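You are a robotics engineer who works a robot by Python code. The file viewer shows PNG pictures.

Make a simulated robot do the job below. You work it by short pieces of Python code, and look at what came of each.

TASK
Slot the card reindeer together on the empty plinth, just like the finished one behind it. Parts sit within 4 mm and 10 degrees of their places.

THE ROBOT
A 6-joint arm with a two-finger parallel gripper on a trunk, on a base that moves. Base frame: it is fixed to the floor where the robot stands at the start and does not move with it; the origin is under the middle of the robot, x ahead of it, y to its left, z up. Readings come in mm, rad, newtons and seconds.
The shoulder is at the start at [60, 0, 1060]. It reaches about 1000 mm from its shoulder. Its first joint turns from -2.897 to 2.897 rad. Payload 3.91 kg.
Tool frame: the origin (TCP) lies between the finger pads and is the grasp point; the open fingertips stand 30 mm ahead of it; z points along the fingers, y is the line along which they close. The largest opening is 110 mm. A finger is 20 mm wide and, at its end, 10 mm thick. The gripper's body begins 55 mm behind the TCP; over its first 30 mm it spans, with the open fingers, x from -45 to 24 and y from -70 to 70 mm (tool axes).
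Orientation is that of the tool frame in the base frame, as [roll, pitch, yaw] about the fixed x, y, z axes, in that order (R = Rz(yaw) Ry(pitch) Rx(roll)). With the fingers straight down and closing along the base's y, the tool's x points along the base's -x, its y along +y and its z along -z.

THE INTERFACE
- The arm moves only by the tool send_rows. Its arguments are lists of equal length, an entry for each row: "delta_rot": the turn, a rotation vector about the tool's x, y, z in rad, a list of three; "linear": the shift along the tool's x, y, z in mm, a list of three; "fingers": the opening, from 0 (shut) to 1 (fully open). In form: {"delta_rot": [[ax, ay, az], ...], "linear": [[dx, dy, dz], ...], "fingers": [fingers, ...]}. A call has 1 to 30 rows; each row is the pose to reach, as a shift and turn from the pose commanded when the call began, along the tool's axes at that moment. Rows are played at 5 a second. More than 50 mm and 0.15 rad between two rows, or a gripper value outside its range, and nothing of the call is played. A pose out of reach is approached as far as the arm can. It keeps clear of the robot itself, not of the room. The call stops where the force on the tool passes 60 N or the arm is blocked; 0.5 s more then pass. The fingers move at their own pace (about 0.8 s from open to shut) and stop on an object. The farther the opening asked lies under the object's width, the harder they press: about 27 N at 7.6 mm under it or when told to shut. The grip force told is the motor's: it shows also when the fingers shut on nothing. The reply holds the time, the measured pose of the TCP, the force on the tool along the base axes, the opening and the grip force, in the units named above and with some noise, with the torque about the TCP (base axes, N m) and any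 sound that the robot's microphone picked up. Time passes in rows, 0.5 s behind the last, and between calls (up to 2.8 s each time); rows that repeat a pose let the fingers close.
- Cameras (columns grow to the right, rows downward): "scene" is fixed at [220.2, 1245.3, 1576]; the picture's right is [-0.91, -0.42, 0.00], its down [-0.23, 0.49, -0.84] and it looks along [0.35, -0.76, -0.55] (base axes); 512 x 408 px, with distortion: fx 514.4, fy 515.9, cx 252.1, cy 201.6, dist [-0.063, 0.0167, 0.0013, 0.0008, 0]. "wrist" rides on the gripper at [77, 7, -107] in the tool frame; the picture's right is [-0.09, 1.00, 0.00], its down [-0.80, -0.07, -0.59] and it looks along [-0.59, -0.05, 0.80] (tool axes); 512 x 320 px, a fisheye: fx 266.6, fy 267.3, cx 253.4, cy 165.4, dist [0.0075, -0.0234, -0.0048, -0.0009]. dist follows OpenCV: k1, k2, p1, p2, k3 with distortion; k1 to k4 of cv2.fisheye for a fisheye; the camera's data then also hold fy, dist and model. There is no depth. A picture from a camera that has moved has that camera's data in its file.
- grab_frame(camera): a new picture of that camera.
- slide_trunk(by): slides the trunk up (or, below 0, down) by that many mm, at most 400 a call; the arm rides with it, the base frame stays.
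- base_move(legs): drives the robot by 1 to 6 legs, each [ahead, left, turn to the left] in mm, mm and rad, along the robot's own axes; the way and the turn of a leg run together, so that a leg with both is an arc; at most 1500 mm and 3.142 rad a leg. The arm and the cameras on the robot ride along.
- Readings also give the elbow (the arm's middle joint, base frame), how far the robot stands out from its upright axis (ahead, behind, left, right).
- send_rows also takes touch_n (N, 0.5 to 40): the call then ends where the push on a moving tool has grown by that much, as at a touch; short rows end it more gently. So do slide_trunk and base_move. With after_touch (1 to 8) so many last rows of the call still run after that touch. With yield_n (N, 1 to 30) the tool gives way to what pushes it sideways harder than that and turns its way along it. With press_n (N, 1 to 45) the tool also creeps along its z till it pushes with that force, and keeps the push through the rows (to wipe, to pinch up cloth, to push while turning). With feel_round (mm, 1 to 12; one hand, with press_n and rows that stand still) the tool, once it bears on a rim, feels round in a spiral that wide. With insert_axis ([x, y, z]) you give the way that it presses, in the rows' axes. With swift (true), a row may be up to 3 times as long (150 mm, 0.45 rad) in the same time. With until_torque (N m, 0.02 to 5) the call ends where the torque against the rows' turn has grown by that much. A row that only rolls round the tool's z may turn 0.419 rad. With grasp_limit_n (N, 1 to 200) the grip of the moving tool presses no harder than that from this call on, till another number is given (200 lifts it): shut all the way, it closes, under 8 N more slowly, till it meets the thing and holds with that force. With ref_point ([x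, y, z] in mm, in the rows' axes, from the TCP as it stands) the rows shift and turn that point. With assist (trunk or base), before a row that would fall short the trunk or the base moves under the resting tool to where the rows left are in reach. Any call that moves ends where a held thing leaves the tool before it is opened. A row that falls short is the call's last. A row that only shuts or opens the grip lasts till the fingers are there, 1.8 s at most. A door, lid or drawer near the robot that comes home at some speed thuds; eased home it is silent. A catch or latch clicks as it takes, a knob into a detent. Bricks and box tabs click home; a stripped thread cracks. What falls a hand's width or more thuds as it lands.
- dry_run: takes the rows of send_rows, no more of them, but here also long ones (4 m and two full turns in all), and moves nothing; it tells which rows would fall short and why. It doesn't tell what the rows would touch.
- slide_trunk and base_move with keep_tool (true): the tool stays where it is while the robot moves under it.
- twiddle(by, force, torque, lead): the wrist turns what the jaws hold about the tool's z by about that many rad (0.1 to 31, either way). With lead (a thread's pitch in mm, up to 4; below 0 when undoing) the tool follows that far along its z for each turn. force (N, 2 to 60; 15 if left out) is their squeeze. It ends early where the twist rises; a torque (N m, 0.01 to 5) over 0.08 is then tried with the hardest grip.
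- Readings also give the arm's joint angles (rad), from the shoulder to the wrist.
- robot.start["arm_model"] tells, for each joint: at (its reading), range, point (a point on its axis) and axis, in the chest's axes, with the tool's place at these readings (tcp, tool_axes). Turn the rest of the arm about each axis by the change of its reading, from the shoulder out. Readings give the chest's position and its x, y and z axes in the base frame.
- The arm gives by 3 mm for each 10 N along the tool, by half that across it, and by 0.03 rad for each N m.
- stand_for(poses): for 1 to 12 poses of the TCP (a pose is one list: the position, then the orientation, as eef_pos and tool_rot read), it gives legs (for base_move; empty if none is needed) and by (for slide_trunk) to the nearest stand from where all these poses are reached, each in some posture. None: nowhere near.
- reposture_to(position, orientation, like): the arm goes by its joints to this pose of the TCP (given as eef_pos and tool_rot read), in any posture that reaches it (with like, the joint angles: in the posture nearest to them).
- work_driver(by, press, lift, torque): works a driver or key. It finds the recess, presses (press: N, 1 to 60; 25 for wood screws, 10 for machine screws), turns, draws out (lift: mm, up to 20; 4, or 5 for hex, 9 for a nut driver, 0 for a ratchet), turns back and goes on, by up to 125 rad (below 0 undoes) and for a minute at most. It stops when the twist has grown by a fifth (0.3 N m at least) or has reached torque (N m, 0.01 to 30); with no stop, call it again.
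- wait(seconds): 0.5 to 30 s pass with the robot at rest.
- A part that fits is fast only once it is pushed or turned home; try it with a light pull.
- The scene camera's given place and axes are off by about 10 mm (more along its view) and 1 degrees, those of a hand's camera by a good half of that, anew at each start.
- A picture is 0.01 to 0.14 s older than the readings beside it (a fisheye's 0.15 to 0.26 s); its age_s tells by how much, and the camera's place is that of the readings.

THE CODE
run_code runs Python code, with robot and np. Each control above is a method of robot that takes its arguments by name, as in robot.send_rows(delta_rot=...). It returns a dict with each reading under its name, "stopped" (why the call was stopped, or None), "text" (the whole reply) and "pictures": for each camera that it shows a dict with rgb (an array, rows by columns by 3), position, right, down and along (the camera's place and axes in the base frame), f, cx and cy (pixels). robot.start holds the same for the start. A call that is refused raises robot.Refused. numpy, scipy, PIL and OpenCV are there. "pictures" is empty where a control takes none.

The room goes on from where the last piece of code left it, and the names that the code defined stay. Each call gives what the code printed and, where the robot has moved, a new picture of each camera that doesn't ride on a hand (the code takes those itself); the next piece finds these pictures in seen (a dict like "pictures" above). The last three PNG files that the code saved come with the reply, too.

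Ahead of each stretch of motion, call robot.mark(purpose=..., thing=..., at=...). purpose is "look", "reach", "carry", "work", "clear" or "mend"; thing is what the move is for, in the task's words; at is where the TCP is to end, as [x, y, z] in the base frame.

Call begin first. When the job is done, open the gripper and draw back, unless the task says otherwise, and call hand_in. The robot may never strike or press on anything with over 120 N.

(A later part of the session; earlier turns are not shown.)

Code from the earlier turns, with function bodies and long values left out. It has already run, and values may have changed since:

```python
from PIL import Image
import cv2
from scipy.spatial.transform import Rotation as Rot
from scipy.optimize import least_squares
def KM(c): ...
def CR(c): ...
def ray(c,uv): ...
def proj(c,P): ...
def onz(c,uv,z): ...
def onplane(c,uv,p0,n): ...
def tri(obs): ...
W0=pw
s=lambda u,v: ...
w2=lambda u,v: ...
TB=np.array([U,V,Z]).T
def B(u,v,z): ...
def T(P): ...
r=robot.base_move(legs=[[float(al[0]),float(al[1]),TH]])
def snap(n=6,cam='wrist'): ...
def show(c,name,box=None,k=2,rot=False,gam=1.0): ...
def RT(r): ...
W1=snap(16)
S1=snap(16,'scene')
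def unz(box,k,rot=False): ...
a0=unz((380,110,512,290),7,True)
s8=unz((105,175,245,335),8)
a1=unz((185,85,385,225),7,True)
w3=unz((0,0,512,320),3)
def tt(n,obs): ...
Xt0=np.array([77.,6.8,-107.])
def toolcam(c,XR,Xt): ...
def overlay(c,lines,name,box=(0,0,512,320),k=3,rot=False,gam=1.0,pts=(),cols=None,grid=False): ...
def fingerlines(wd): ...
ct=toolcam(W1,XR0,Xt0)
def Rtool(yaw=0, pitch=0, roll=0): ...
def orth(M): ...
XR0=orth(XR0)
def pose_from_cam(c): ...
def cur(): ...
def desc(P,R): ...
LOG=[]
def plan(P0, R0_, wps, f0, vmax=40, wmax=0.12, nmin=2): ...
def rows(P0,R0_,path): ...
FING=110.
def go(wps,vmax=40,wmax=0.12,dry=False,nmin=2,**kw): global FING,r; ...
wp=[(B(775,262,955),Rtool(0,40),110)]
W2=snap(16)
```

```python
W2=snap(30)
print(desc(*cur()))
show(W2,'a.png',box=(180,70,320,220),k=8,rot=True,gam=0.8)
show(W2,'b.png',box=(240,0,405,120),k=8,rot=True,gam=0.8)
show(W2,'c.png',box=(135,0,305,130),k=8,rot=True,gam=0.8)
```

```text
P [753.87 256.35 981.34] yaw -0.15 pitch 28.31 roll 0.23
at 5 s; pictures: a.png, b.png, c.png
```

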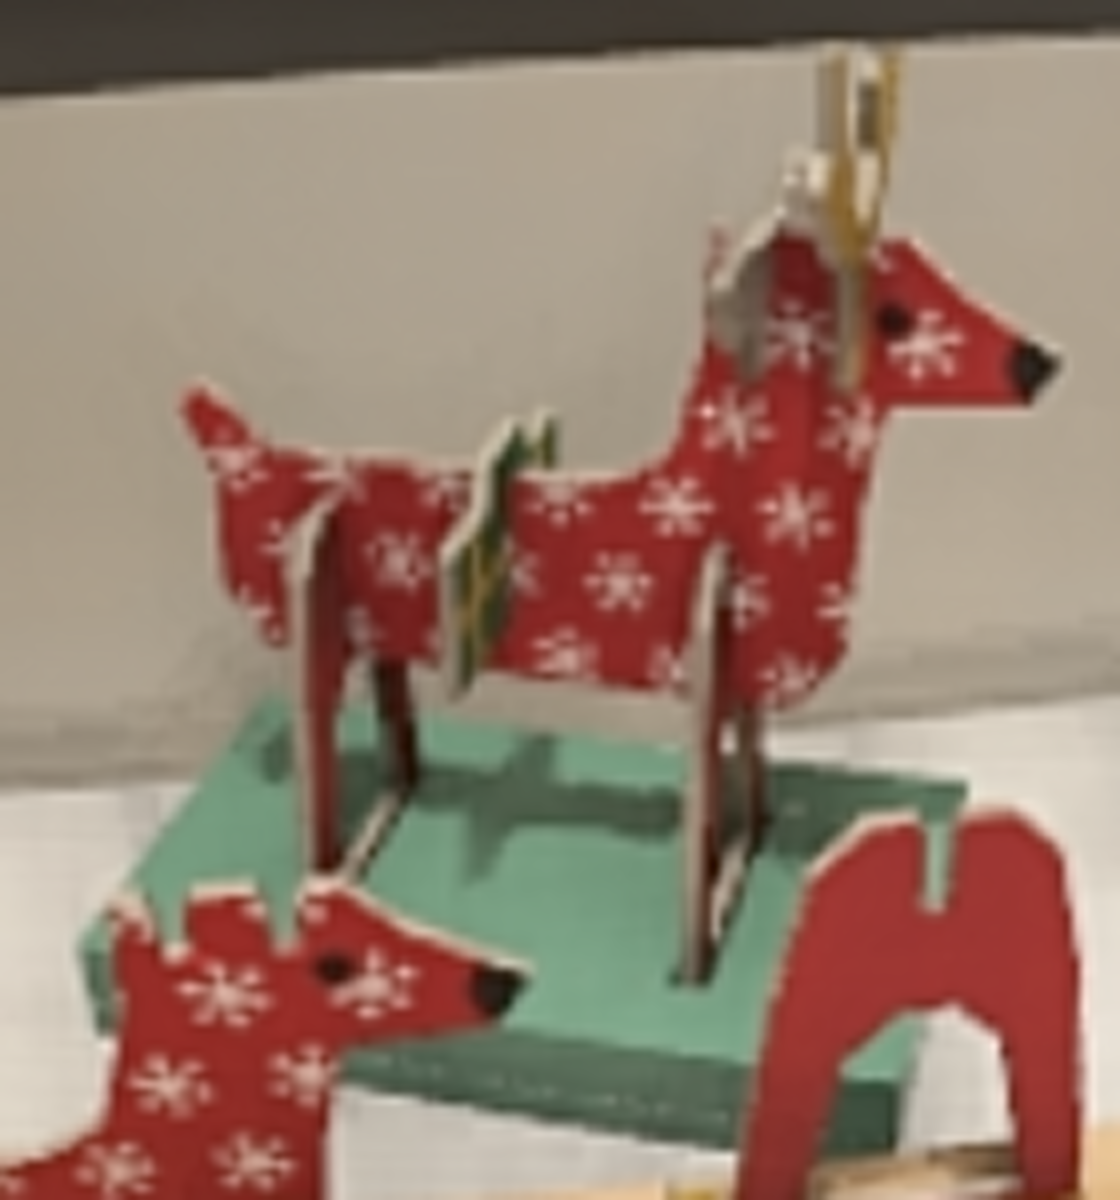

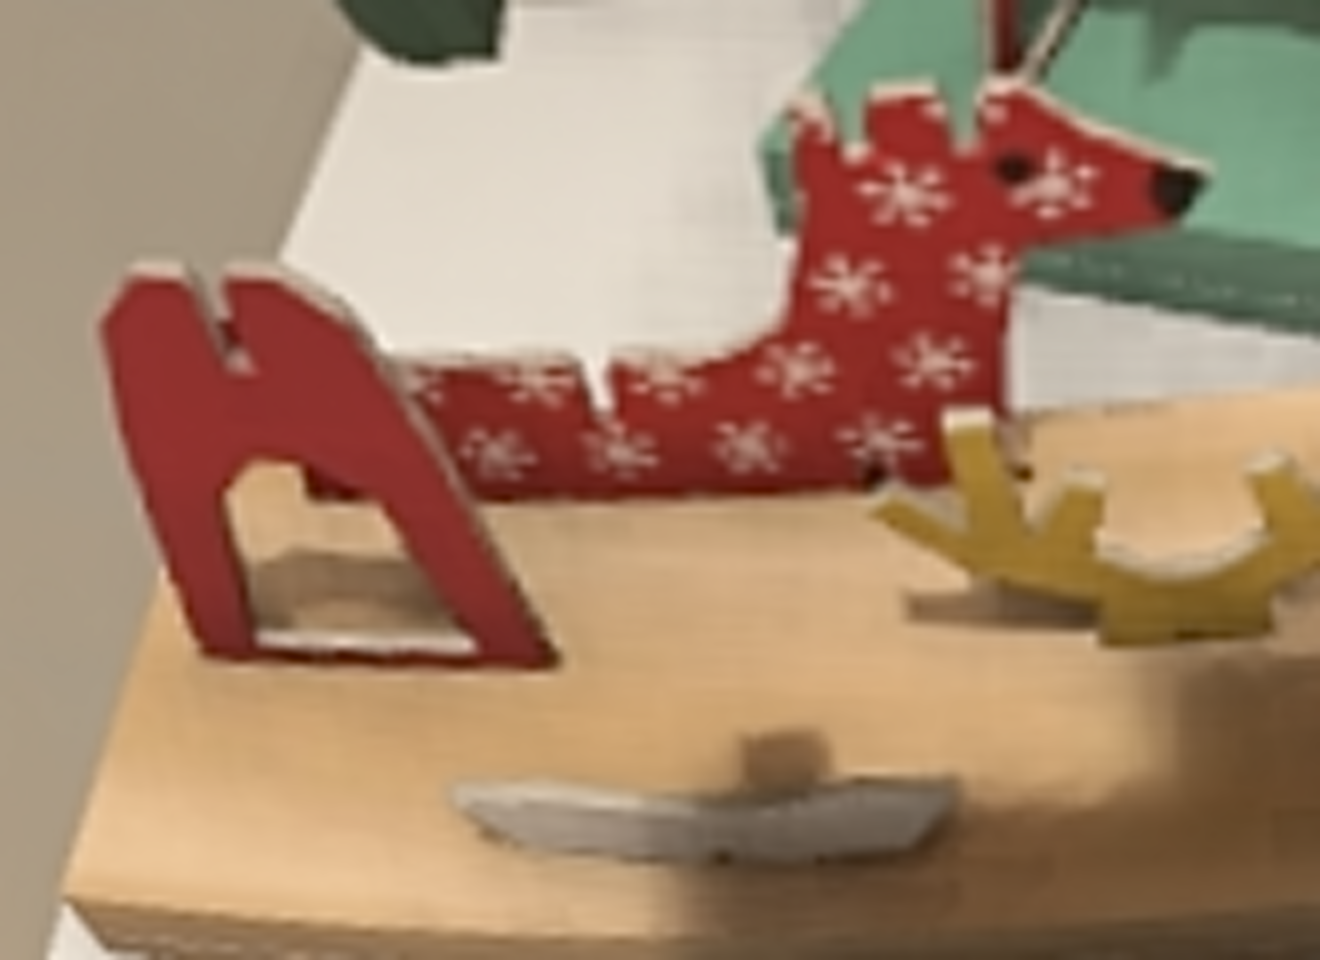

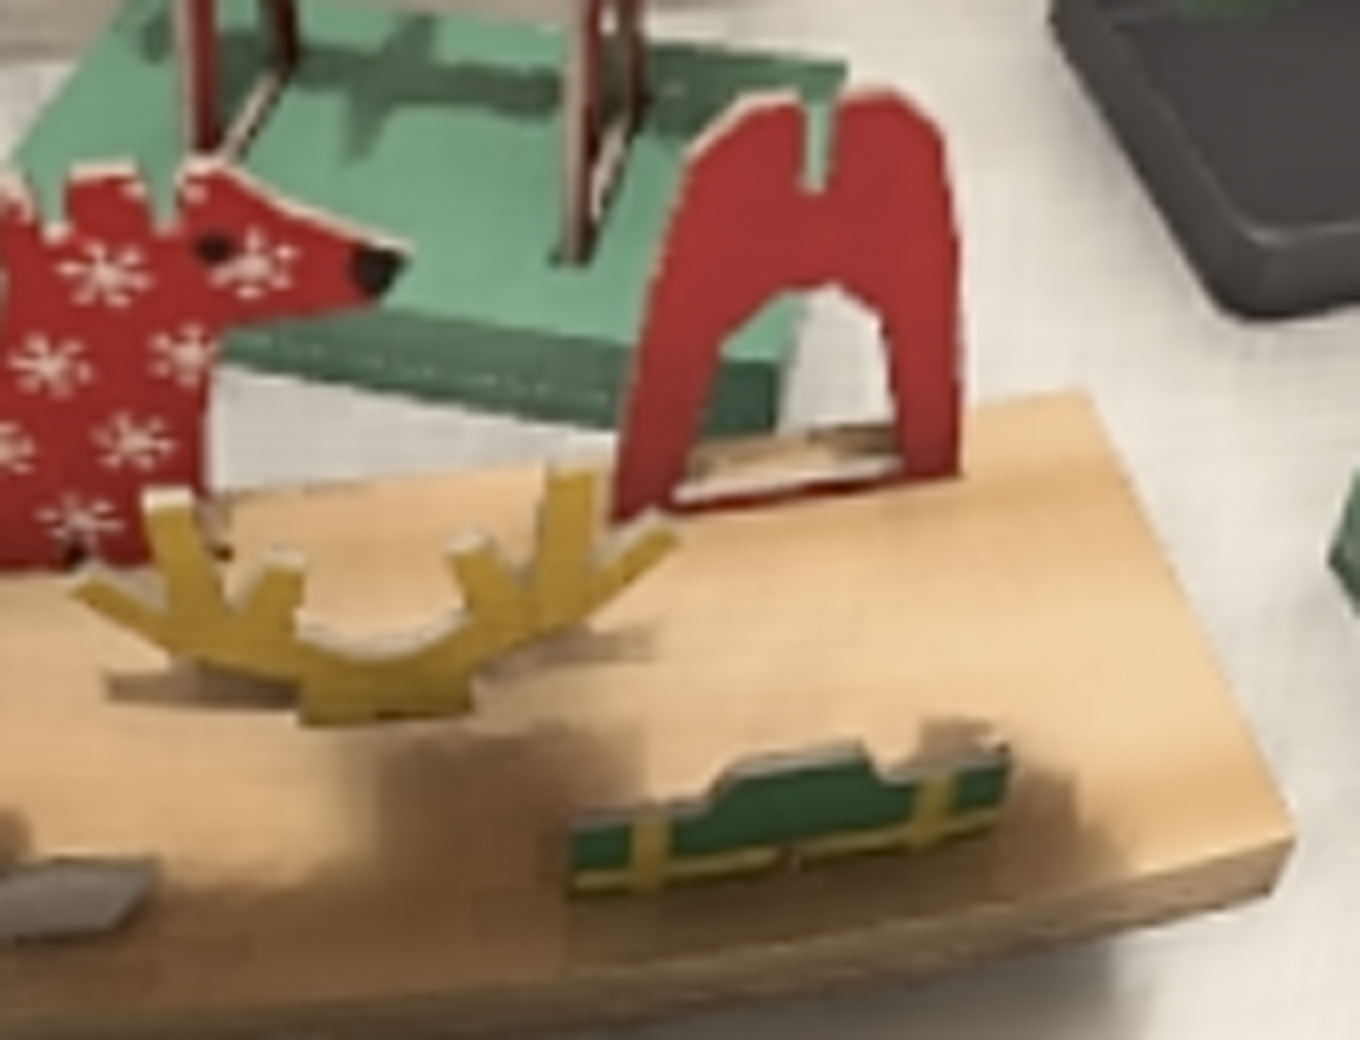

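```python
show(W2,'a.png',box=(15,0,150,105),k=9,rot=True,gam=1.0)
show(W1,'b.png',box=(55,35,200,170),k=8,rot=True,gam=1.0)
show(W0,'c.png',box=(280,60,512,220),k=6,rot=True,gam=1.0)
```

```text
at 5 s; pictures: a.png, b.png, c.png
```

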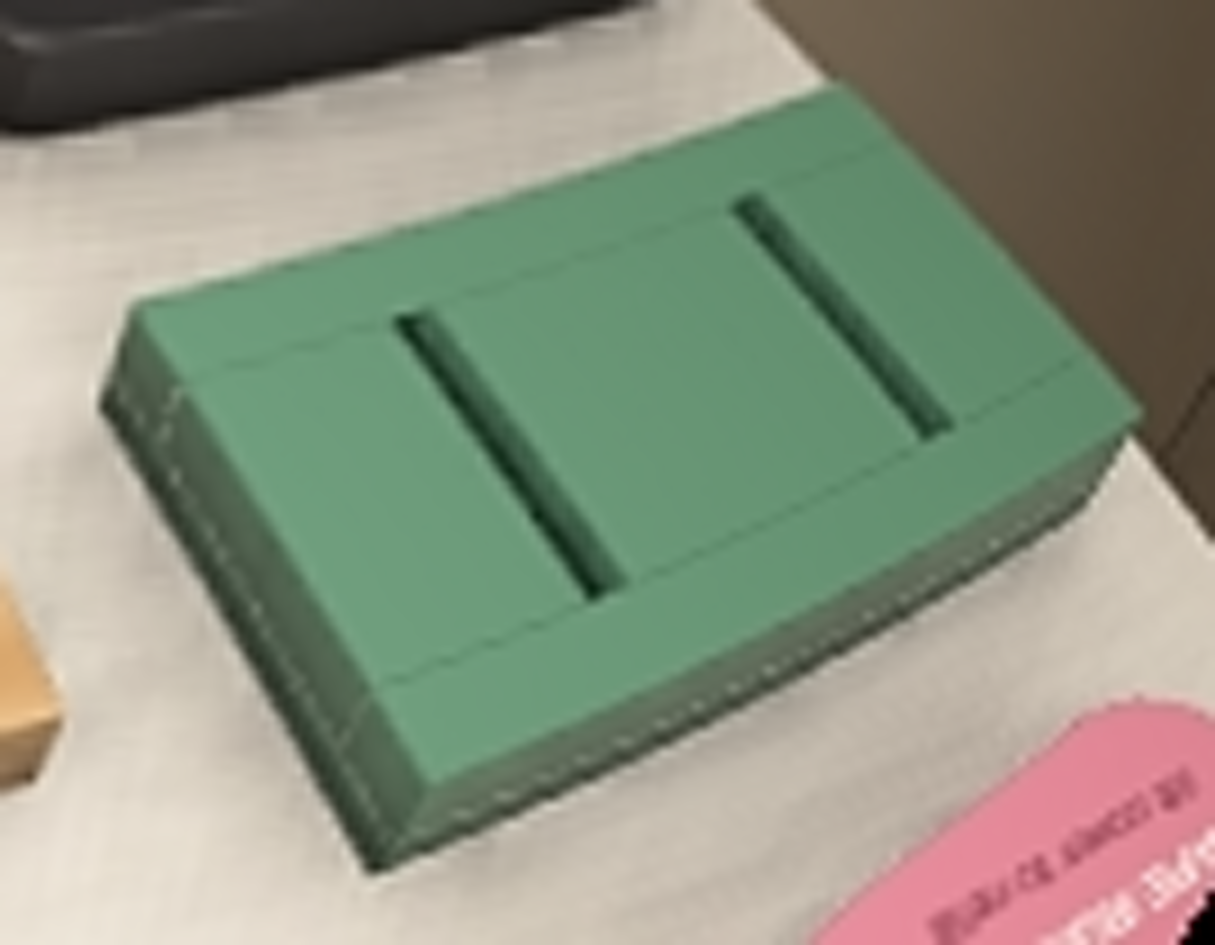

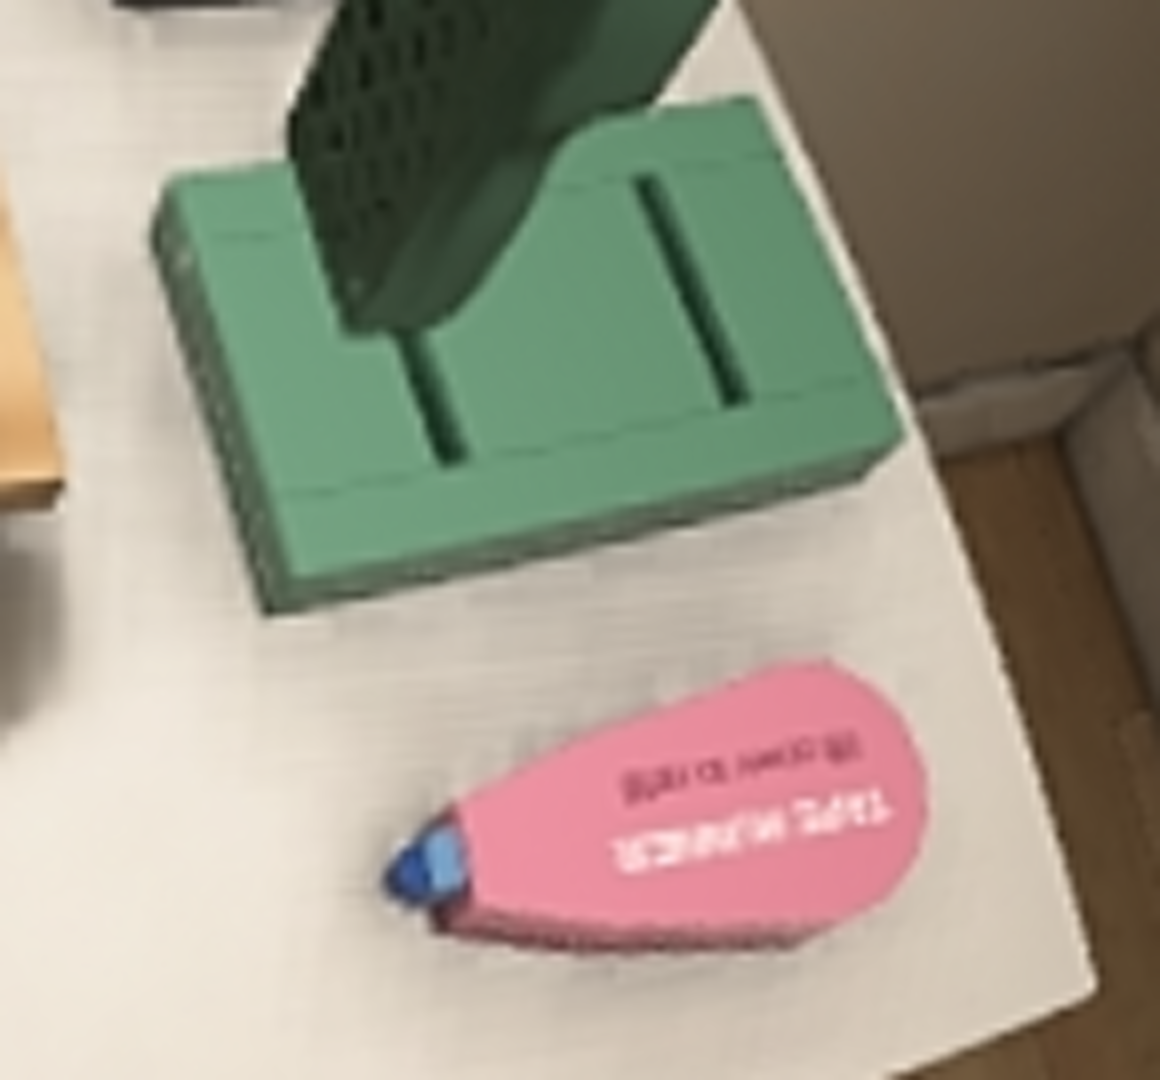

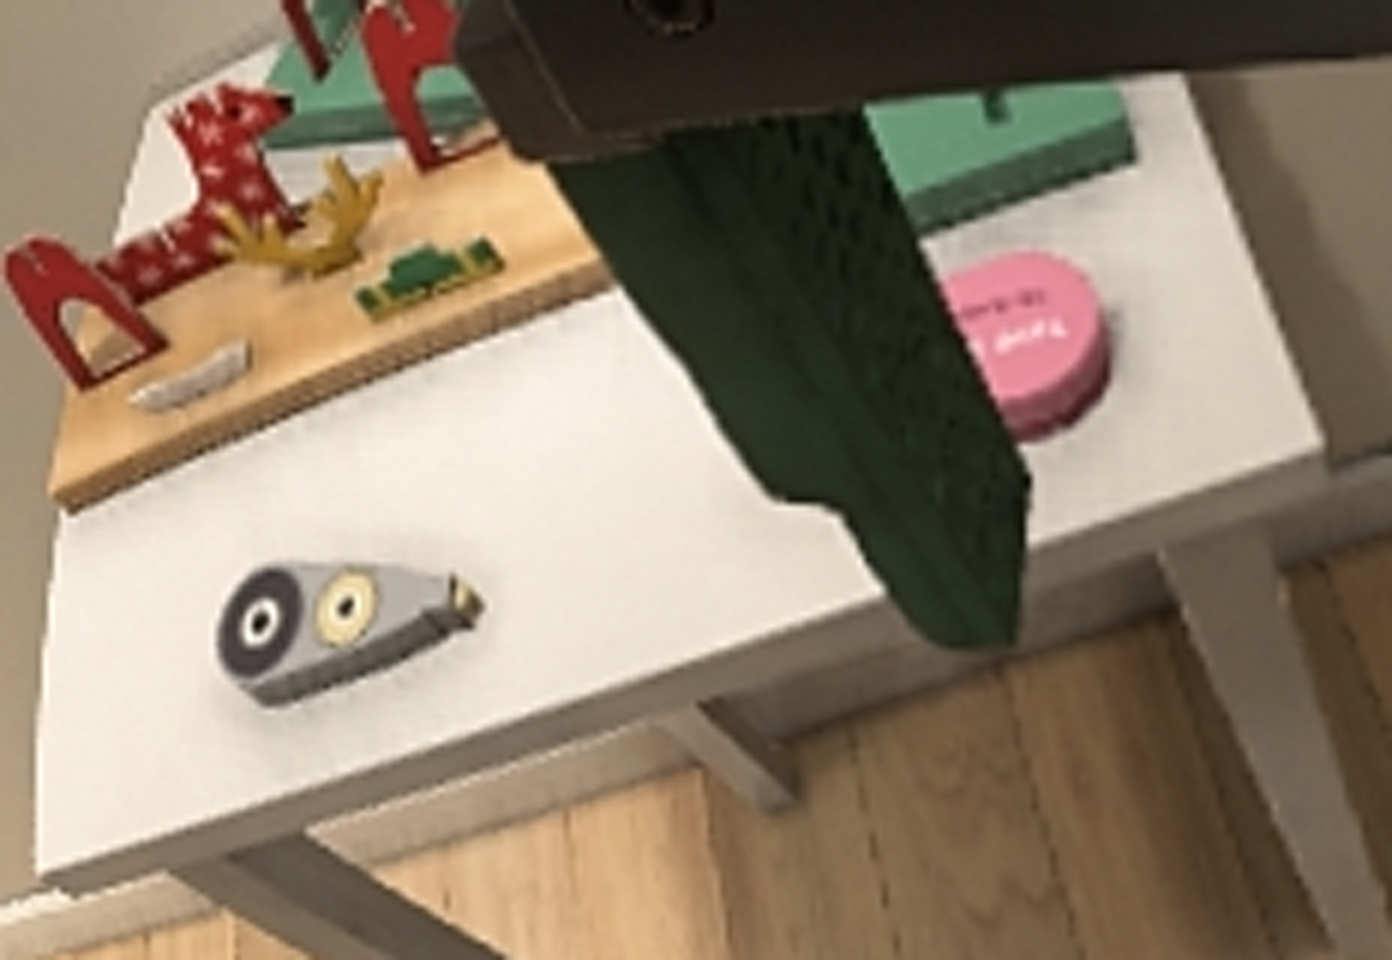

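```python
a2=unz((180,70,320,220),8,True); b2=unz((240,0,405,120),8,True); c2=unz((135,0,305,130),8,True)
p2=unz((15,0,150,105),9,True); p1=unz((55,35,200,170),8,True); p0=unz((280,60,512,220),6,True)
VIEW={'W0':W0,'W1':W1,'W2':W2,'S':S1}
OBS={}
def ob(n,**k):
    OBS.setdefault(n,{}).update({a:np.array(b,float) for a,b in k.items()})
ob('rk_fl',W0=p0(52,492),W1=a1(90,897),W2=b2(62,897),S=s8(848,1180))
ob('rk_fr',W1=a1(1350,803),W2=c2(1295,838),S=s8(1022,508))
ob('rk_br',W1=a1(1272,447),W2=c2(1083,390),S=s8(755,485))
ob('rk_l1l',W0=p0(420,172),W1=a1(938,524),W2=c2(608,522),S=s8(707,652))
ob('rk_l1r',W1=a1(1172,505),W2=c2(960,476),S=s8(748,540))
ob('rk_l2r',W0=p0(168,347),W1=a1(385,690),W2=b2(560,665),S=s8(721,985))
ob('rk_l2l',W0=p0(82,390),W2=b2(203,657),S=s8(674,1122))
ob('nose',W0=p0(285,104),W1=a1(778,388),W2=c2(377,270))
ob('eye',W0=p0(233,110),W1=a1(673,380),W2=c2(213,247))
ob('fl1',W0=p0(208,133),W1=a1(603,392),W2=c2(105,272))
ob('fl2',W1=a1(562,438),W2=b2(850,287))
ob('fl3',W1=a1(624,484),W2=b2(935,362))
ob('fl4',W1=a1(538,488),W2=b2(798,372))
ob('fl5',W1=a1(498,530),W2=b2(748,446))
ob('fl6',W1=a1(336,545),W2=b2(497,452))
ob('rk_sadl',W0=p0(372,323),W1=a1(895,795),W2=c2(568,900))
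ob('pl_fl',W1=p1(293,577),W2=p2(433,783),S=s(940,415))
ob('pl_fr',W0=p0(1128,117),W1=p1(906,435),W2=p2(1143,410),S=s(972,215))
ob('pl_br',W1=p1(754,94),W2=p2(840,80),S=s(783,203))
ob('pl_bl',W1=p1(172,178),W2=p2(136,302),S=s(730,402))
ob('pl_sRf',W0=p0(998,122),W1=p1(737,404),W2=p2(940,433),S=s(932,260))
ob('pl_sRb',W1=p1(645,175),W2=p2(744,200),S=s(805,254))
ob('pl_sLf',W1=p1(456,463),W2=p2(610,594),S=s(912,351))
ob('pl_sLb',W2=p2(408,316),S=s(780,346))
ob('tb_plfl',W1=p1(268,617),W2=p2(372,875),S=s(937,445))
ob('tb_c1',W0=p0(1325,440),W1=p1(1098,990),S=s(1253,250))
ob('tb_c2',W0=p0(36,876),S=s(1165,1075))
ob('tape1',W0=p0(259,623),W1=w3(847,104),S=s(1053,726))
ob('tape2',W0=p0(346,608),W1=w3(758,98),S=s(1083,658))
ob('mp_fl',W1=a1(498,283),W2=a2(80,945),S=s8(337,868))
ob('mp_br',W1=a1(1140,157),W2=a2(968,785))
ob('mp_fr',W1=a1(1065,408),W2=a2(900,1083),S=s8(645,562))
ob('mp_bl',W2=a2(262,700),S=s8(88,755))
ob('mp_legf',W1=a1(925,320),W2=a2(692,985),S=s8(518,618))
ob('m_tail',W0=a0(255,358),W2=a2(195,392),S=s8(200,520))
ob('m_nose',W0=a0(517,250),W2=a2(1035,370))
ob('m_antN',W0=a0(352,172),S=s8(511,115))
ob('m_antO',W0=a0(345,237),S=s8(550,168))
ob('m_antF',W0=a0(430,132),S=s8(362,65))
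fa=unz((80,110,190,225),9); fb=unz((325,100,435,215),9)
FOBS=[((10,-55,30),fa(693,163),1.5),((-10,-55,30),fa(760,400),2),((10,55,30),fb(162,112),1.5),((-10,55,30),fb(138,355),2)]
CAL=dict(x=np.zeros(6),s=np.zeros(6),v={})
def adj(c,d):
    # d: shift and turn in the camera's own axes
    R=orth(CR(c)); o=dict(c); o['position']=c['position']+R@d[:3]; o['right'],o['down'],o['along']=(R@Rot.from_rotvec(d[3:]/100).as_matrix()).T; return o
def cam(c,name=None):
    if isinstance(c,str): name=c; c=VIEW[c]
    if c['model']!='fisheye': return adj(c,CAL['s'])
    o=adj(c,CAL['x'])
    return adj(o,CAL['v'][name]) if name in CAL['v'] else o
PT={}
def BA(vs=(0.3,0.05),verbose=True):
    names=[n for n in OBS if len(OBS[n])>1]; vn=[v for v in VIEW if v!='S']
    P0=np.array([PT[n] if n in PT else T(tri([(cam(v),uv) for v,uv in OBS[n].items()])[0]) for n in names])
    groups=['rk_','pl_','tb_','mp_']
    idx={v:[i for i,n in enumerate(names) if v in OBS[n]] for v in VIEW}
    uv={v:np.array([OBS[names[i]][v] for i in idx[v]]) for v in VIEW}
    ctn=toolcam(W1,XR0,Xt0)
    def f(x,detail=False):
        dx=x[:6];ds=x[6:12];dv=x[12:12+6*len(vn)].reshape(-1,6);P=x[12+6*len(vn):].reshape(-1,3)
        res=[dx[:3]/4,dx[3:]/0.8,ds[:3]/12,ds[3:]/1.7]; det={}
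        for v in VIEW:
            if v=='S': c=adj(VIEW[v],ds); sg=0.7
            else:
                d=dv[vn.index(v)]; c=adj(adj(VIEW[v],dx),d); sg=0.4; m=4 if v=='W0' else 1
                res+=[d[:3]/vs[0]/m,d[3:]/vs[1]/m]
            if len(idx[v])==0: continue
            e=proj(c,P[idx[v]]@TB.T)-uv[v]; res.append(e.ravel()/sg); det[v]=e
        c=adj(ctn,dx); fe=[proj(c,Q)[0]-u_ for Q,u_,sg in FOBS]; res+=[e/o[2] for e,o in zip(fe,FOBS)]
        for g in groups:
            z=P[[i for i,n in enumerate(names) if n.startswith(g)],2]; res.append((z-z.mean())/0.2)
        if detail: return det,fe
        return np.concatenate(res)
    x0=np.r_[CAL['x'],CAL['s'],np.concatenate([CAL['v'].get(v,np.zeros(6)) for v in vn]),P0.ravel()]
    sol=least_squares(f,x0,loss='soft_l1',f_scale=1.5); x=sol.x
    CAL['x']=x[:6];CAL['s']=x[6:12];CAL['v']=dict(zip(vn,x[12:12+6*len(vn)].reshape(-1,6)))
    P=x[12+6*len(vn):].reshape(-1,3); PT.update(zip(names,P)); det,fe=f(x,True)
    sd=np.sqrt(np.diag(np.linalg.inv(sol.jac.T@sol.jac)))
    print('x',CAL['x'],'sd',sd[:6],'\ns',CAL['s']); print('fingers',np.array(fe).ravel())
    for v in det: print(v,CAL['v'].get(v),'rms %.2f'%np.sqrt((det[v]**2).mean()))
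    if verbose:
        for i,n in enumerate(names): print(n,P[i],' '.join('%s(%.1f,%.1f)'%(v,*det[v][idx[v].index(i)]) for v in OBS[n]))
BA()
```

```text
x [ 2.8  -0.92 -0.23 -1.13 -0.29  0.  ] sd [0.69 1.01 1.08 0.48 0.2  0.23] 
s [-3.74  5.22 -8.16 -1.34 -1.42 -0.18]
fingers [ 0.67 -1.69  1.72 -0.91 -0.84 -1.38 -0.76  0.76]
W0 [-0.77  0.31 -0.3  -0.05 -0.07  0.05] rms 0.20
W1 [-0.01  0.16  0.49 -0.02  0.01 -0.  ] rms 0.19
W2 [ 0.05  0.   -0.53  0.01 -0.01 -0.  ] rms 0.17
S None rms 1.26
rk_fl [779.31 421.28 794.29] W0(0.4,-0.3) W1(0.1,0.5) W2(-0.1,-0.3) S(-0.4,-0.5)
rk_fr [781.81 143.49 794.29] W1(-0.0,0.1) W2(0.0,-0.0) S(0.2,-0.1)
rk_br [877.3  143.01 794.31] W1(0.4,-0.1) W2(-0.3,-0.1) S(-4.0,-0.5)
rk_l1l [862.72 225.97 794.32] W0(-0.2,-0.3) W1(0.2,0.1) W2(-0.2,0.1) S(-0.2,0.4)
rk_l1r [862.72 169.7  794.29] W1(-0.1,-0.1) W2(0.1,0.1) S(0.1,-0.3)
rk_l2r [827.66 354.13 794.27] W0(-0.4,0.1) W1(-0.3,-0.1) W2(0.6,0.0) S(-0.0,-1.6)
rk_l2l [826.74 410.4  794.32] W0(-0.0,-0.2) W2(-0.1,0.1) S(-0.0,0.4)
nose [862.11 259.51 850.16] W0(-0.0,0.1) W1(-0.4,-0.1) W2(0.3,0.0)
eye [860.68 281.13 857.59] W0(0.0,-0.4) W1(-0.2,0.1) W2(0.1,0.1)
fl1 [861.16 296.26 854.06] W0(-0.1,0.1) W1(-0.1,-0.2) W2(0.1,0.1)
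fl2 [866.84 307.43 832.07] W1(-0.6,0.0) W2(0.4,-0.0)
fl3 [860.49 295.73 822.14] W1(-0.1,0.0) W2(0.1,-0.0)
fl4 [863.41 316.22 818.71] W1(0.3,-0.0) W2(-0.2,0.0)
fl5 [863.37 327.   803.29] W1(-0.5,0.1) W2(0.3,-0.0)
fl6 [859.81 365.31 806.69] W1(-0.2,0.1) W2(0.1,-0.0)
rk_sadl [793.55 241.89 794.28] W0(0.1,0.2) W1(0.2,-0.3) W2(-0.1,0.1)
pl_fl [753.57 104.59 799.19] W1(-0.1,0.1) W2(0.1,-0.2) S(-0.1,-0.8)
pl_fr [760.16 -46.03 799.17] W0(0.1,0.5) W1(0.0,0.0) W2(-0.0,-0.2) S(0.5,-0.1)
pl_br [850.34 -42.84 799.19] W1(0.1,0.1) W2(-0.2,-0.1) S(-0.3,0.2)
pl_bl [843.56 107.41 799.19] W1(0.1,0.1) W2(-0.0,-0.2) S(-0.2,-0.8)
pl_sRf [774.6   -4.76 799.22] W0(-0.2,-0.1) W1(0.1,0.1) W2(-0.0,-0.0) S(-0.3,0.3)
pl_sRb [831.91  -3.6  799.18] W1(0.1,-0.1) W2(-0.1,0.1) S(-0.1,-0.0)
pl_sLf [771.63  65.1  799.18] W1(0.3,-0.1) W2(-0.2,0.1) S(0.0,0.2)
pl_sLb [828.94  67.93 799.19] W2(0.0,0.0) S(0.1,-0.0)
tb_plfl [754.61 103.09 776.18] W1(0.4,0.2) W2(-0.3,0.0) S(0.2,1.1)
tb_c1 [632.16 -70.01 776.18] W0(0.0,-0.3) W1(-0.0,0.3) S(0.2,-0.4)
tb_c2 [627.5  430.08 776.18] W0(-0.0,0.1) S(0.3,0.1)
tape1 [681.96 285.18 794.11] W0(-0.0,0.0) W1(0.0,0.1) S(0.7,0.1)
tape2 [676.34 245.96 793.18] W0(0.1,0.1) W1(-0.1,0.0) S(0.2,0.3)
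mp_fl [942.94 332.15 799.49] W1(0.0,0.1) W2(0.1,-0.4) S(-0.7,-0.9)
mp_br [972.32 159.98 799.47] W1(0.1,-0.1) W2(-0.0,0.2)
mp_fr [889.37 192.94 799.47] W1(0.4,-0.2) W2(-0.3,0.2) S(-0.1,0.3)
mp_bl [1025.74  300.23  799.48] W2(-0.0,0.0) S(0.0,0.3)
mp_legf [920.02 223.4  799.48] W1(-0.0,-0.1) W2(-0.0,0.1) S(0.1,0.2)
m_tail [978.33 301.98 891.94] W0(0.1,0.1) W2(-0.0,-0.1) S(-0.1,-0.2)
m_nose [925.74 168.31 908.56] W0(-0.0,-0.1) W2(0.0,0.0)
m_antN [911.62 203.08 964.21] W0(-0.0,-0.0) S(-0.0,-0.0)
m_antO [899.6  208.96 950.23] W0(0.0,0.1) S(0.2,0.5)
m_antF [959.07 191.85 948.6 ] W0(0.0,0.5) S(0.5,8.0)
at 5 s; pictures: none, as the robot has not moved
```

```python
from PIL import ImageDraw
def rectimg(c,O,A,Bv,ar,br,res=8):
    # plane point O + a*A + b*Bv (table axes); a to the right, b upwards
    a=np.arange(ar[0],ar[1],1/res)+.5/res; b=np.arange(br[1],br[0],-1/res)-.5/res
    aa,bb=np.meshgrid(a,b); P=np.array(O,float)+aa[...,None]*np.array(A,float)+bb[...,None]*np.array(Bv,float)
    q=proj(c,P.reshape(-1,3)@TB.T).reshape(*aa.shape,2).astype(np.float32)
    return cv2.remap(c['rgb'].astype(np.float32),q[...,0],q[...,1],cv2.INTER_CUBIC)
def rect(c,O,A,Bv,ar,br,res=8,gam=0.8,step=10,name=None,sa=1):
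    im=Image.fromarray((255*(np.clip(rectimg(c,O,A,Bv,ar,br,res),0,255)/255)**gam).astype(np.uint8)); d=ImageDraw.Draw(im,'RGBA')
    for a in np.arange(np.ceil(ar[0]/step)*step,ar[1],step):
        x=(a-ar[0])*res; d.line([(x,0),(x,im.size[1])],fill=(0,255,255,90)); d.text((x+2,2),'%g'%(a*sa),fill=(0,0,255,255))
    for b in np.arange(np.ceil(br[0]/step)*step,br[1],step):
        y=(br[1]-b)*res; d.line([(0,y),(im.size[0],y)],fill=(0,255,255,90)); d.text((2,y-11),'%g'%b,fill=(0,0,255,255))
    if name: im.save(name)
    return im
def cat(ims,name,vert=False):
    if vert:
        o=Image.new('RGB',(max(i.size[0] for i in ims),sum(i.size[1]+4 for i in ims))); y=0
        for i in ims: o.paste(i,(0,y)); y+=i.size[1]+4
    else:
        o=Image.new('RGB',(sum(i.size[0]+4 for i in ims),max(i.size[1] for i in ims))); x=0
        for i in ims: o.paste(i,(x,0)); x+=i.size[0]+4
    o.save(name)
C2=cam('W2')
cat([rect(C2,(827.2,0,0),(0,-1,0),(0,0,1),(-420,-345),(785,880),9,sa=-1),rect(C2,(862.7,0,0),(0,-1,0),(0,0,1),(-235,-160),(785,880),9,sa=-1)],'a.png')
rect(C2,(862,0,0),(0,-1,0),(0,0,1),(-410,-250),(780,880),9,sa=-1,name='b.png')
# model's mid plane
mc=(PT['mp_fl']+PT['mp_br']+PT['mp_fr']+PT['mp_bl'])/4; md=(PT['mp_fr']-PT['mp_fl']+PT['mp_br']-PT['mp_bl']); md[2]=0; md/=np.linalg.norm(md); mn=np.array([-md[1],md[0],0])
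print(mc,md,mn)
rect(C2,mc-1.5*mn,md,(0,0,1),(-85,90),(0,180),7,name='c.png')
```

```text
[957.59 246.32 799.48] [-0.36 -0.93  0.  ] [ 0.93 -0.36  0.  ]
at 5 s; pictures: a.png, b.png, c.png
```

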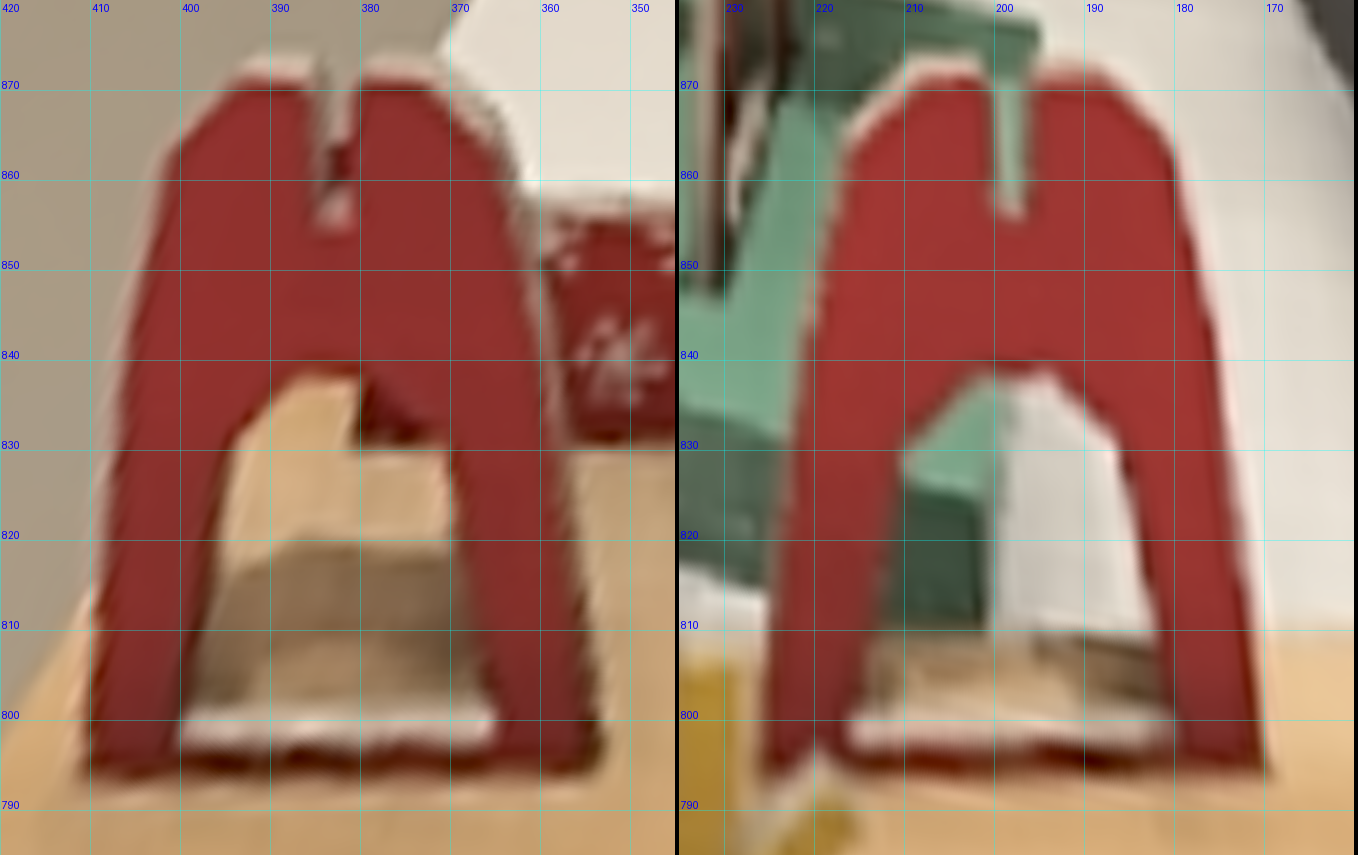

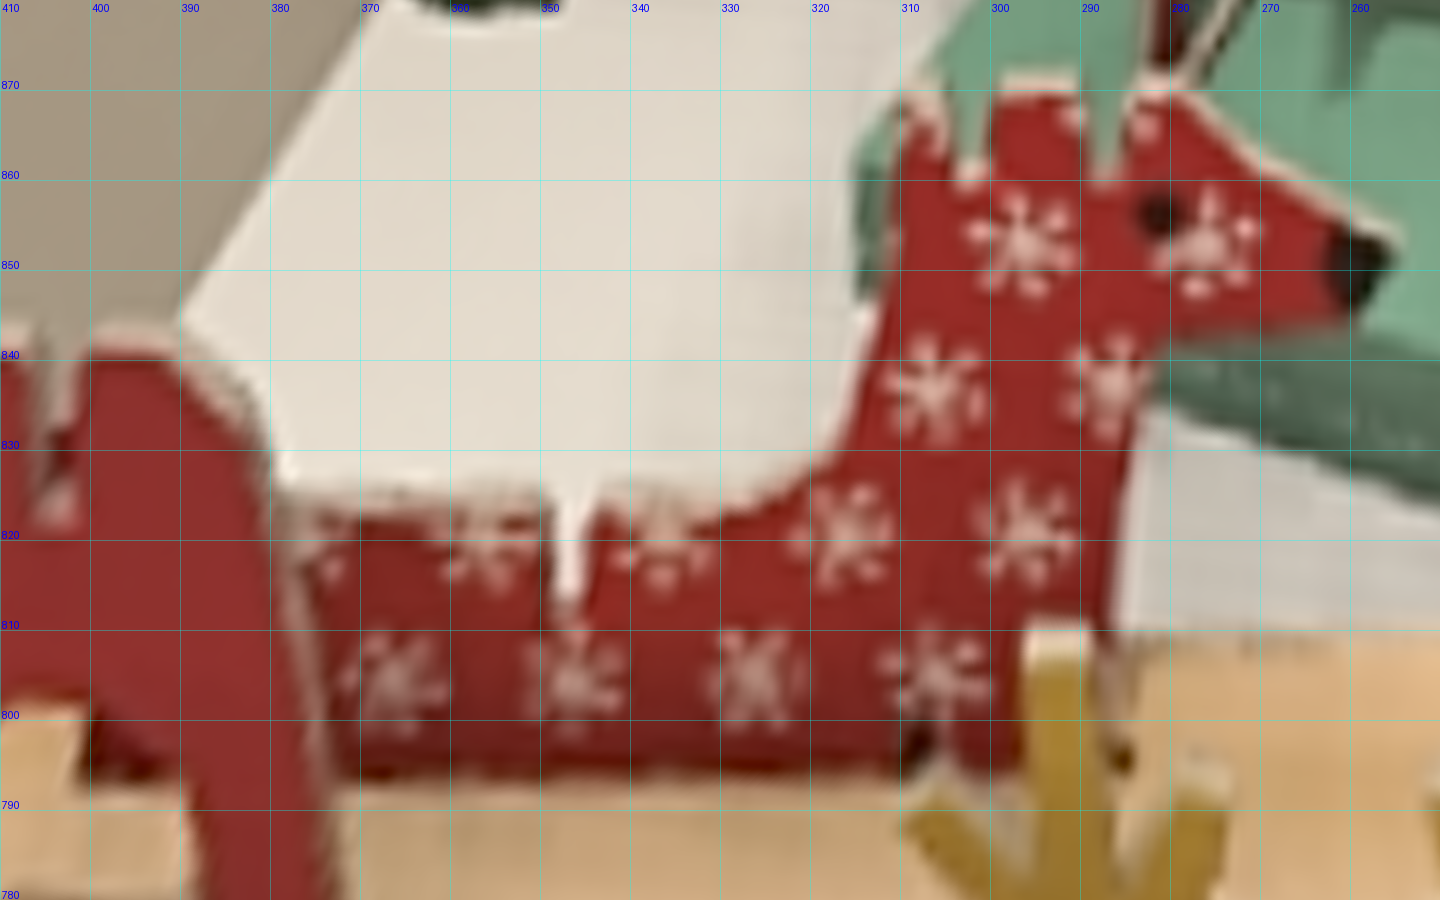

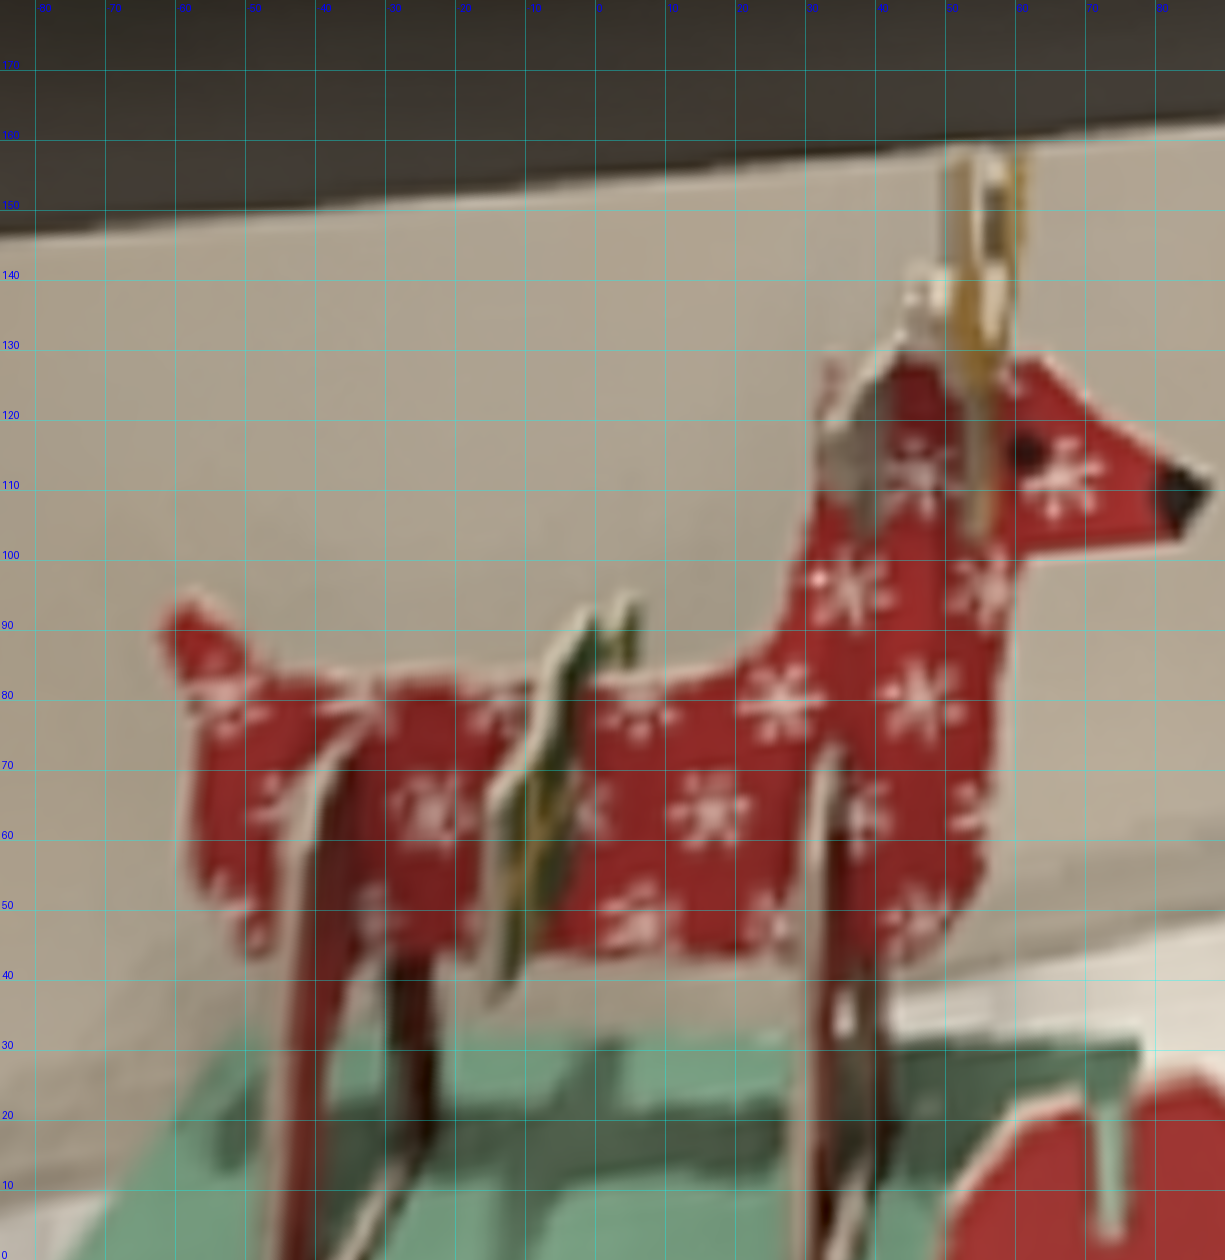

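```python
ZR=794.3
for n,uv in [('ant l',c2(300,726)),('ant r',c2(473,713)),('sad l',c2(568,900)),('sad r',c2(1000,822)),('ear l',b2(525,848)),('ear r',b2(905,853)),('ear c',b2(720,864)),('body a',b2(305,502)),('body b',b2(640,500)),('body c',b2(930,487))]:
    print(n,T(onz(C2,uv,ZR)))
i1=rect(C2,(827.5,0,0),(0,-1,0),(0,0,1),(-320,-215),(785,850),10,sa=-1)
i2=rect(C2,(793.5,0,0),(0,-1,0),(0,0,1),(-365,-175),(785,825),7,sa=-1)
cat([i1,i2],'a.png',True)
CS=cam('S')
ims=[rect(CS,mc+(a-1.5)*md,-mn,(0,0,1),(-50,50),(b0,b0+75),6) for a,b0 in[(55,100),(40,90),(-4,35),(-35,0)]]
cat(ims[:2],'b.png');cat(ims[2:],'c.png')
```

```text
ant l [827.85 275.29 794.3 ]
ant r [827.54 250.87 794.3 ]
sad l [793.37 242.07 794.3 ]
sad r [795.37 182.74 794.3 ]
ear l [794.67 354.23 794.3 ]
ear r [793.68 302.5  794.3 ]
ear c [792.46 327.08 794.3 ]
body a [860.16 401.27 794.3 ]
body b [860.92 345.17 794.3 ]
body c [861.48 299.74 794.3 ]
at 5 s; pictures: a.png, b.png, c.png
```

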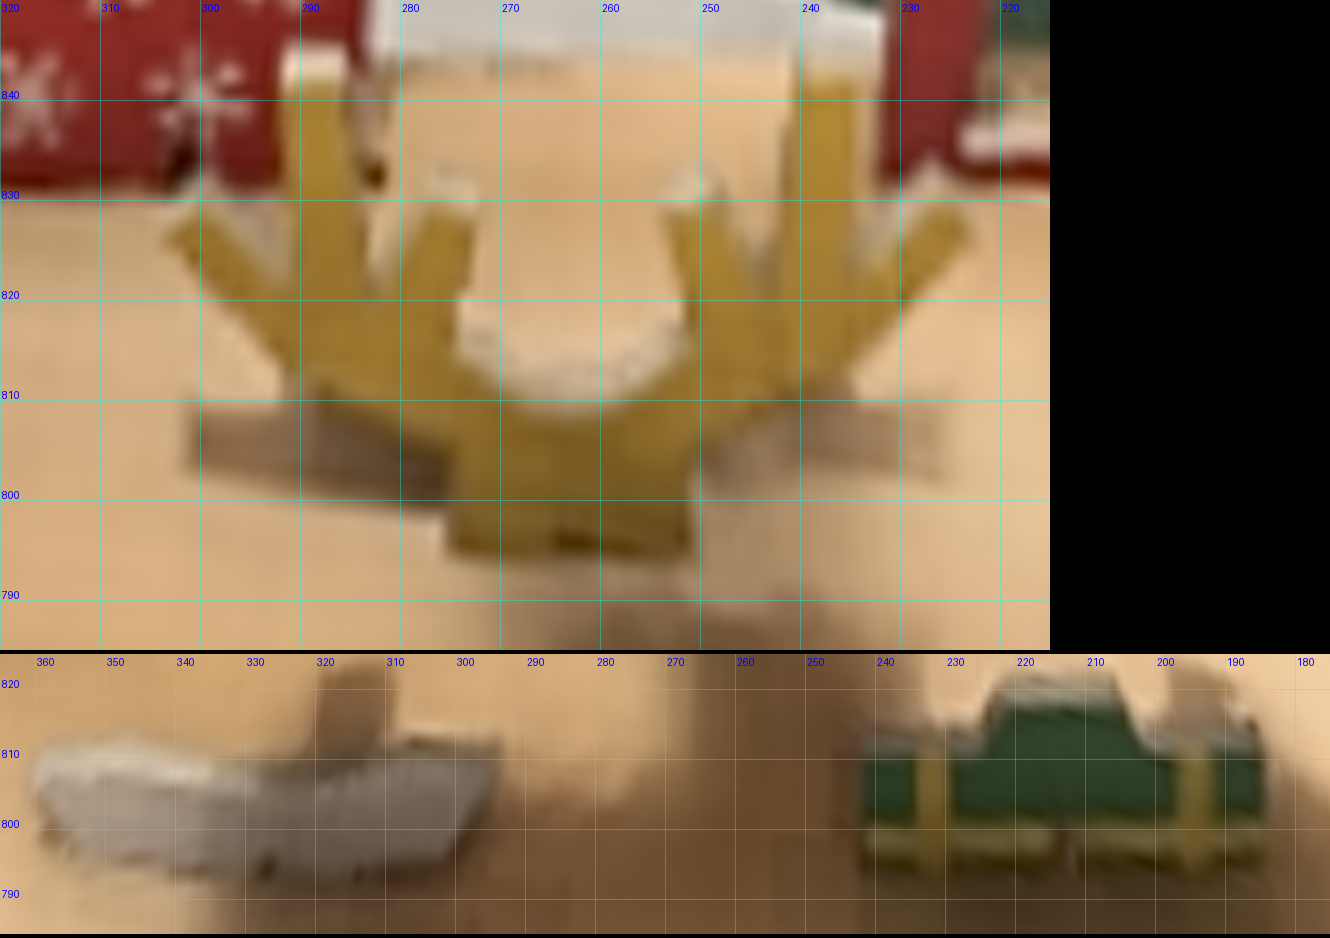

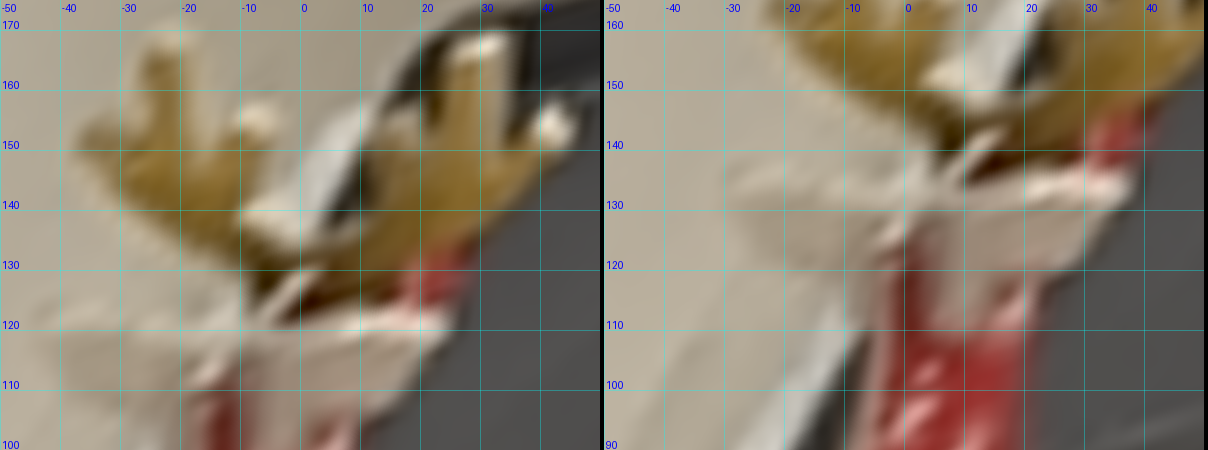

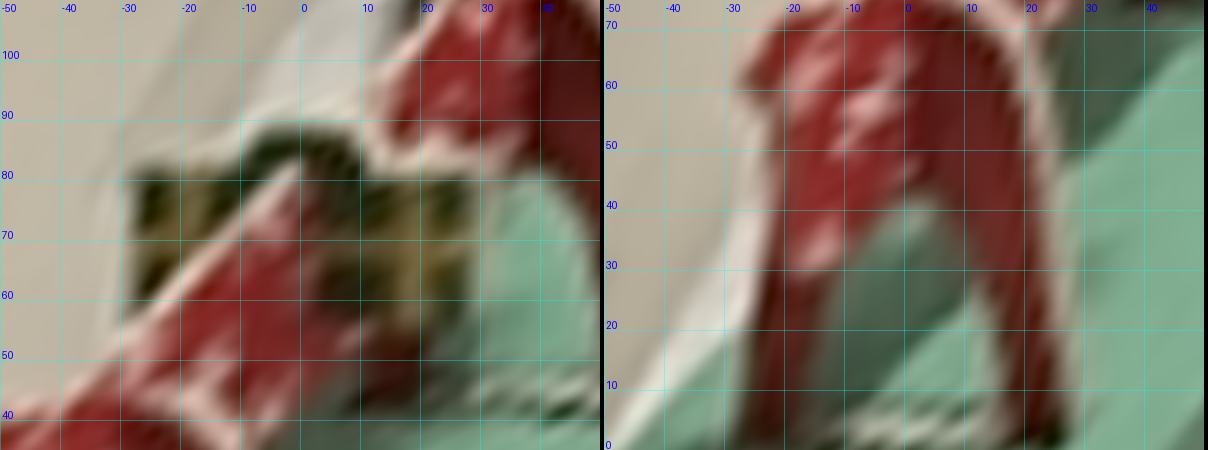

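```python
def safe(wps,**kw):
    P0,Rc=cur(); rw=rows(P0,Rc,plan(P0,Rc,wps,FING,kw.get('vmax',40),kw.get('wmax',0.12),kw.get('nmin',2)))
    t=robot.dry_run(**rw)['text']
    if 'fall short' in t and 'no row' not in t.lower(): print('DRY:',t); return None
    print('dry:',t[:80]); return go(wps,**kw)
wp=[(B(828.7,382.5,922),Rtool(-89.5,0),26)]
robot.mark(purpose='reach',thing='first leg piece',at=B(828.7,382.5,873).tolist())
if safe(wp):
    print(r['joint angles'])
    W3=snap(20); VIEW['W3']=W3; show(W3,'w.png',k=3,rot=True,gam=0.8)
```

```text
dry: every row is in reach
rows 15 stopped None F [-0.52 -1.31 -0.1 ] tq [ 0.01  0.01 -0.04] w 26.0 0.1
 aim  P [828.7 382.5 922. ] yaw -89.50 pitch -0.00 roll -0.00
 cam  P [828.52 384.75 922.96] yaw -89.24 pitch -0.20 roll 0.16
 read P [829.54 384.12 924.  ] yaw -89.24 pitch -0.23 roll 0.03
[-0.506, 0.857, 0.0, 1.332, 0.003, 0.951, 2.061]
at 8 s; pictures: scene, w.png
```

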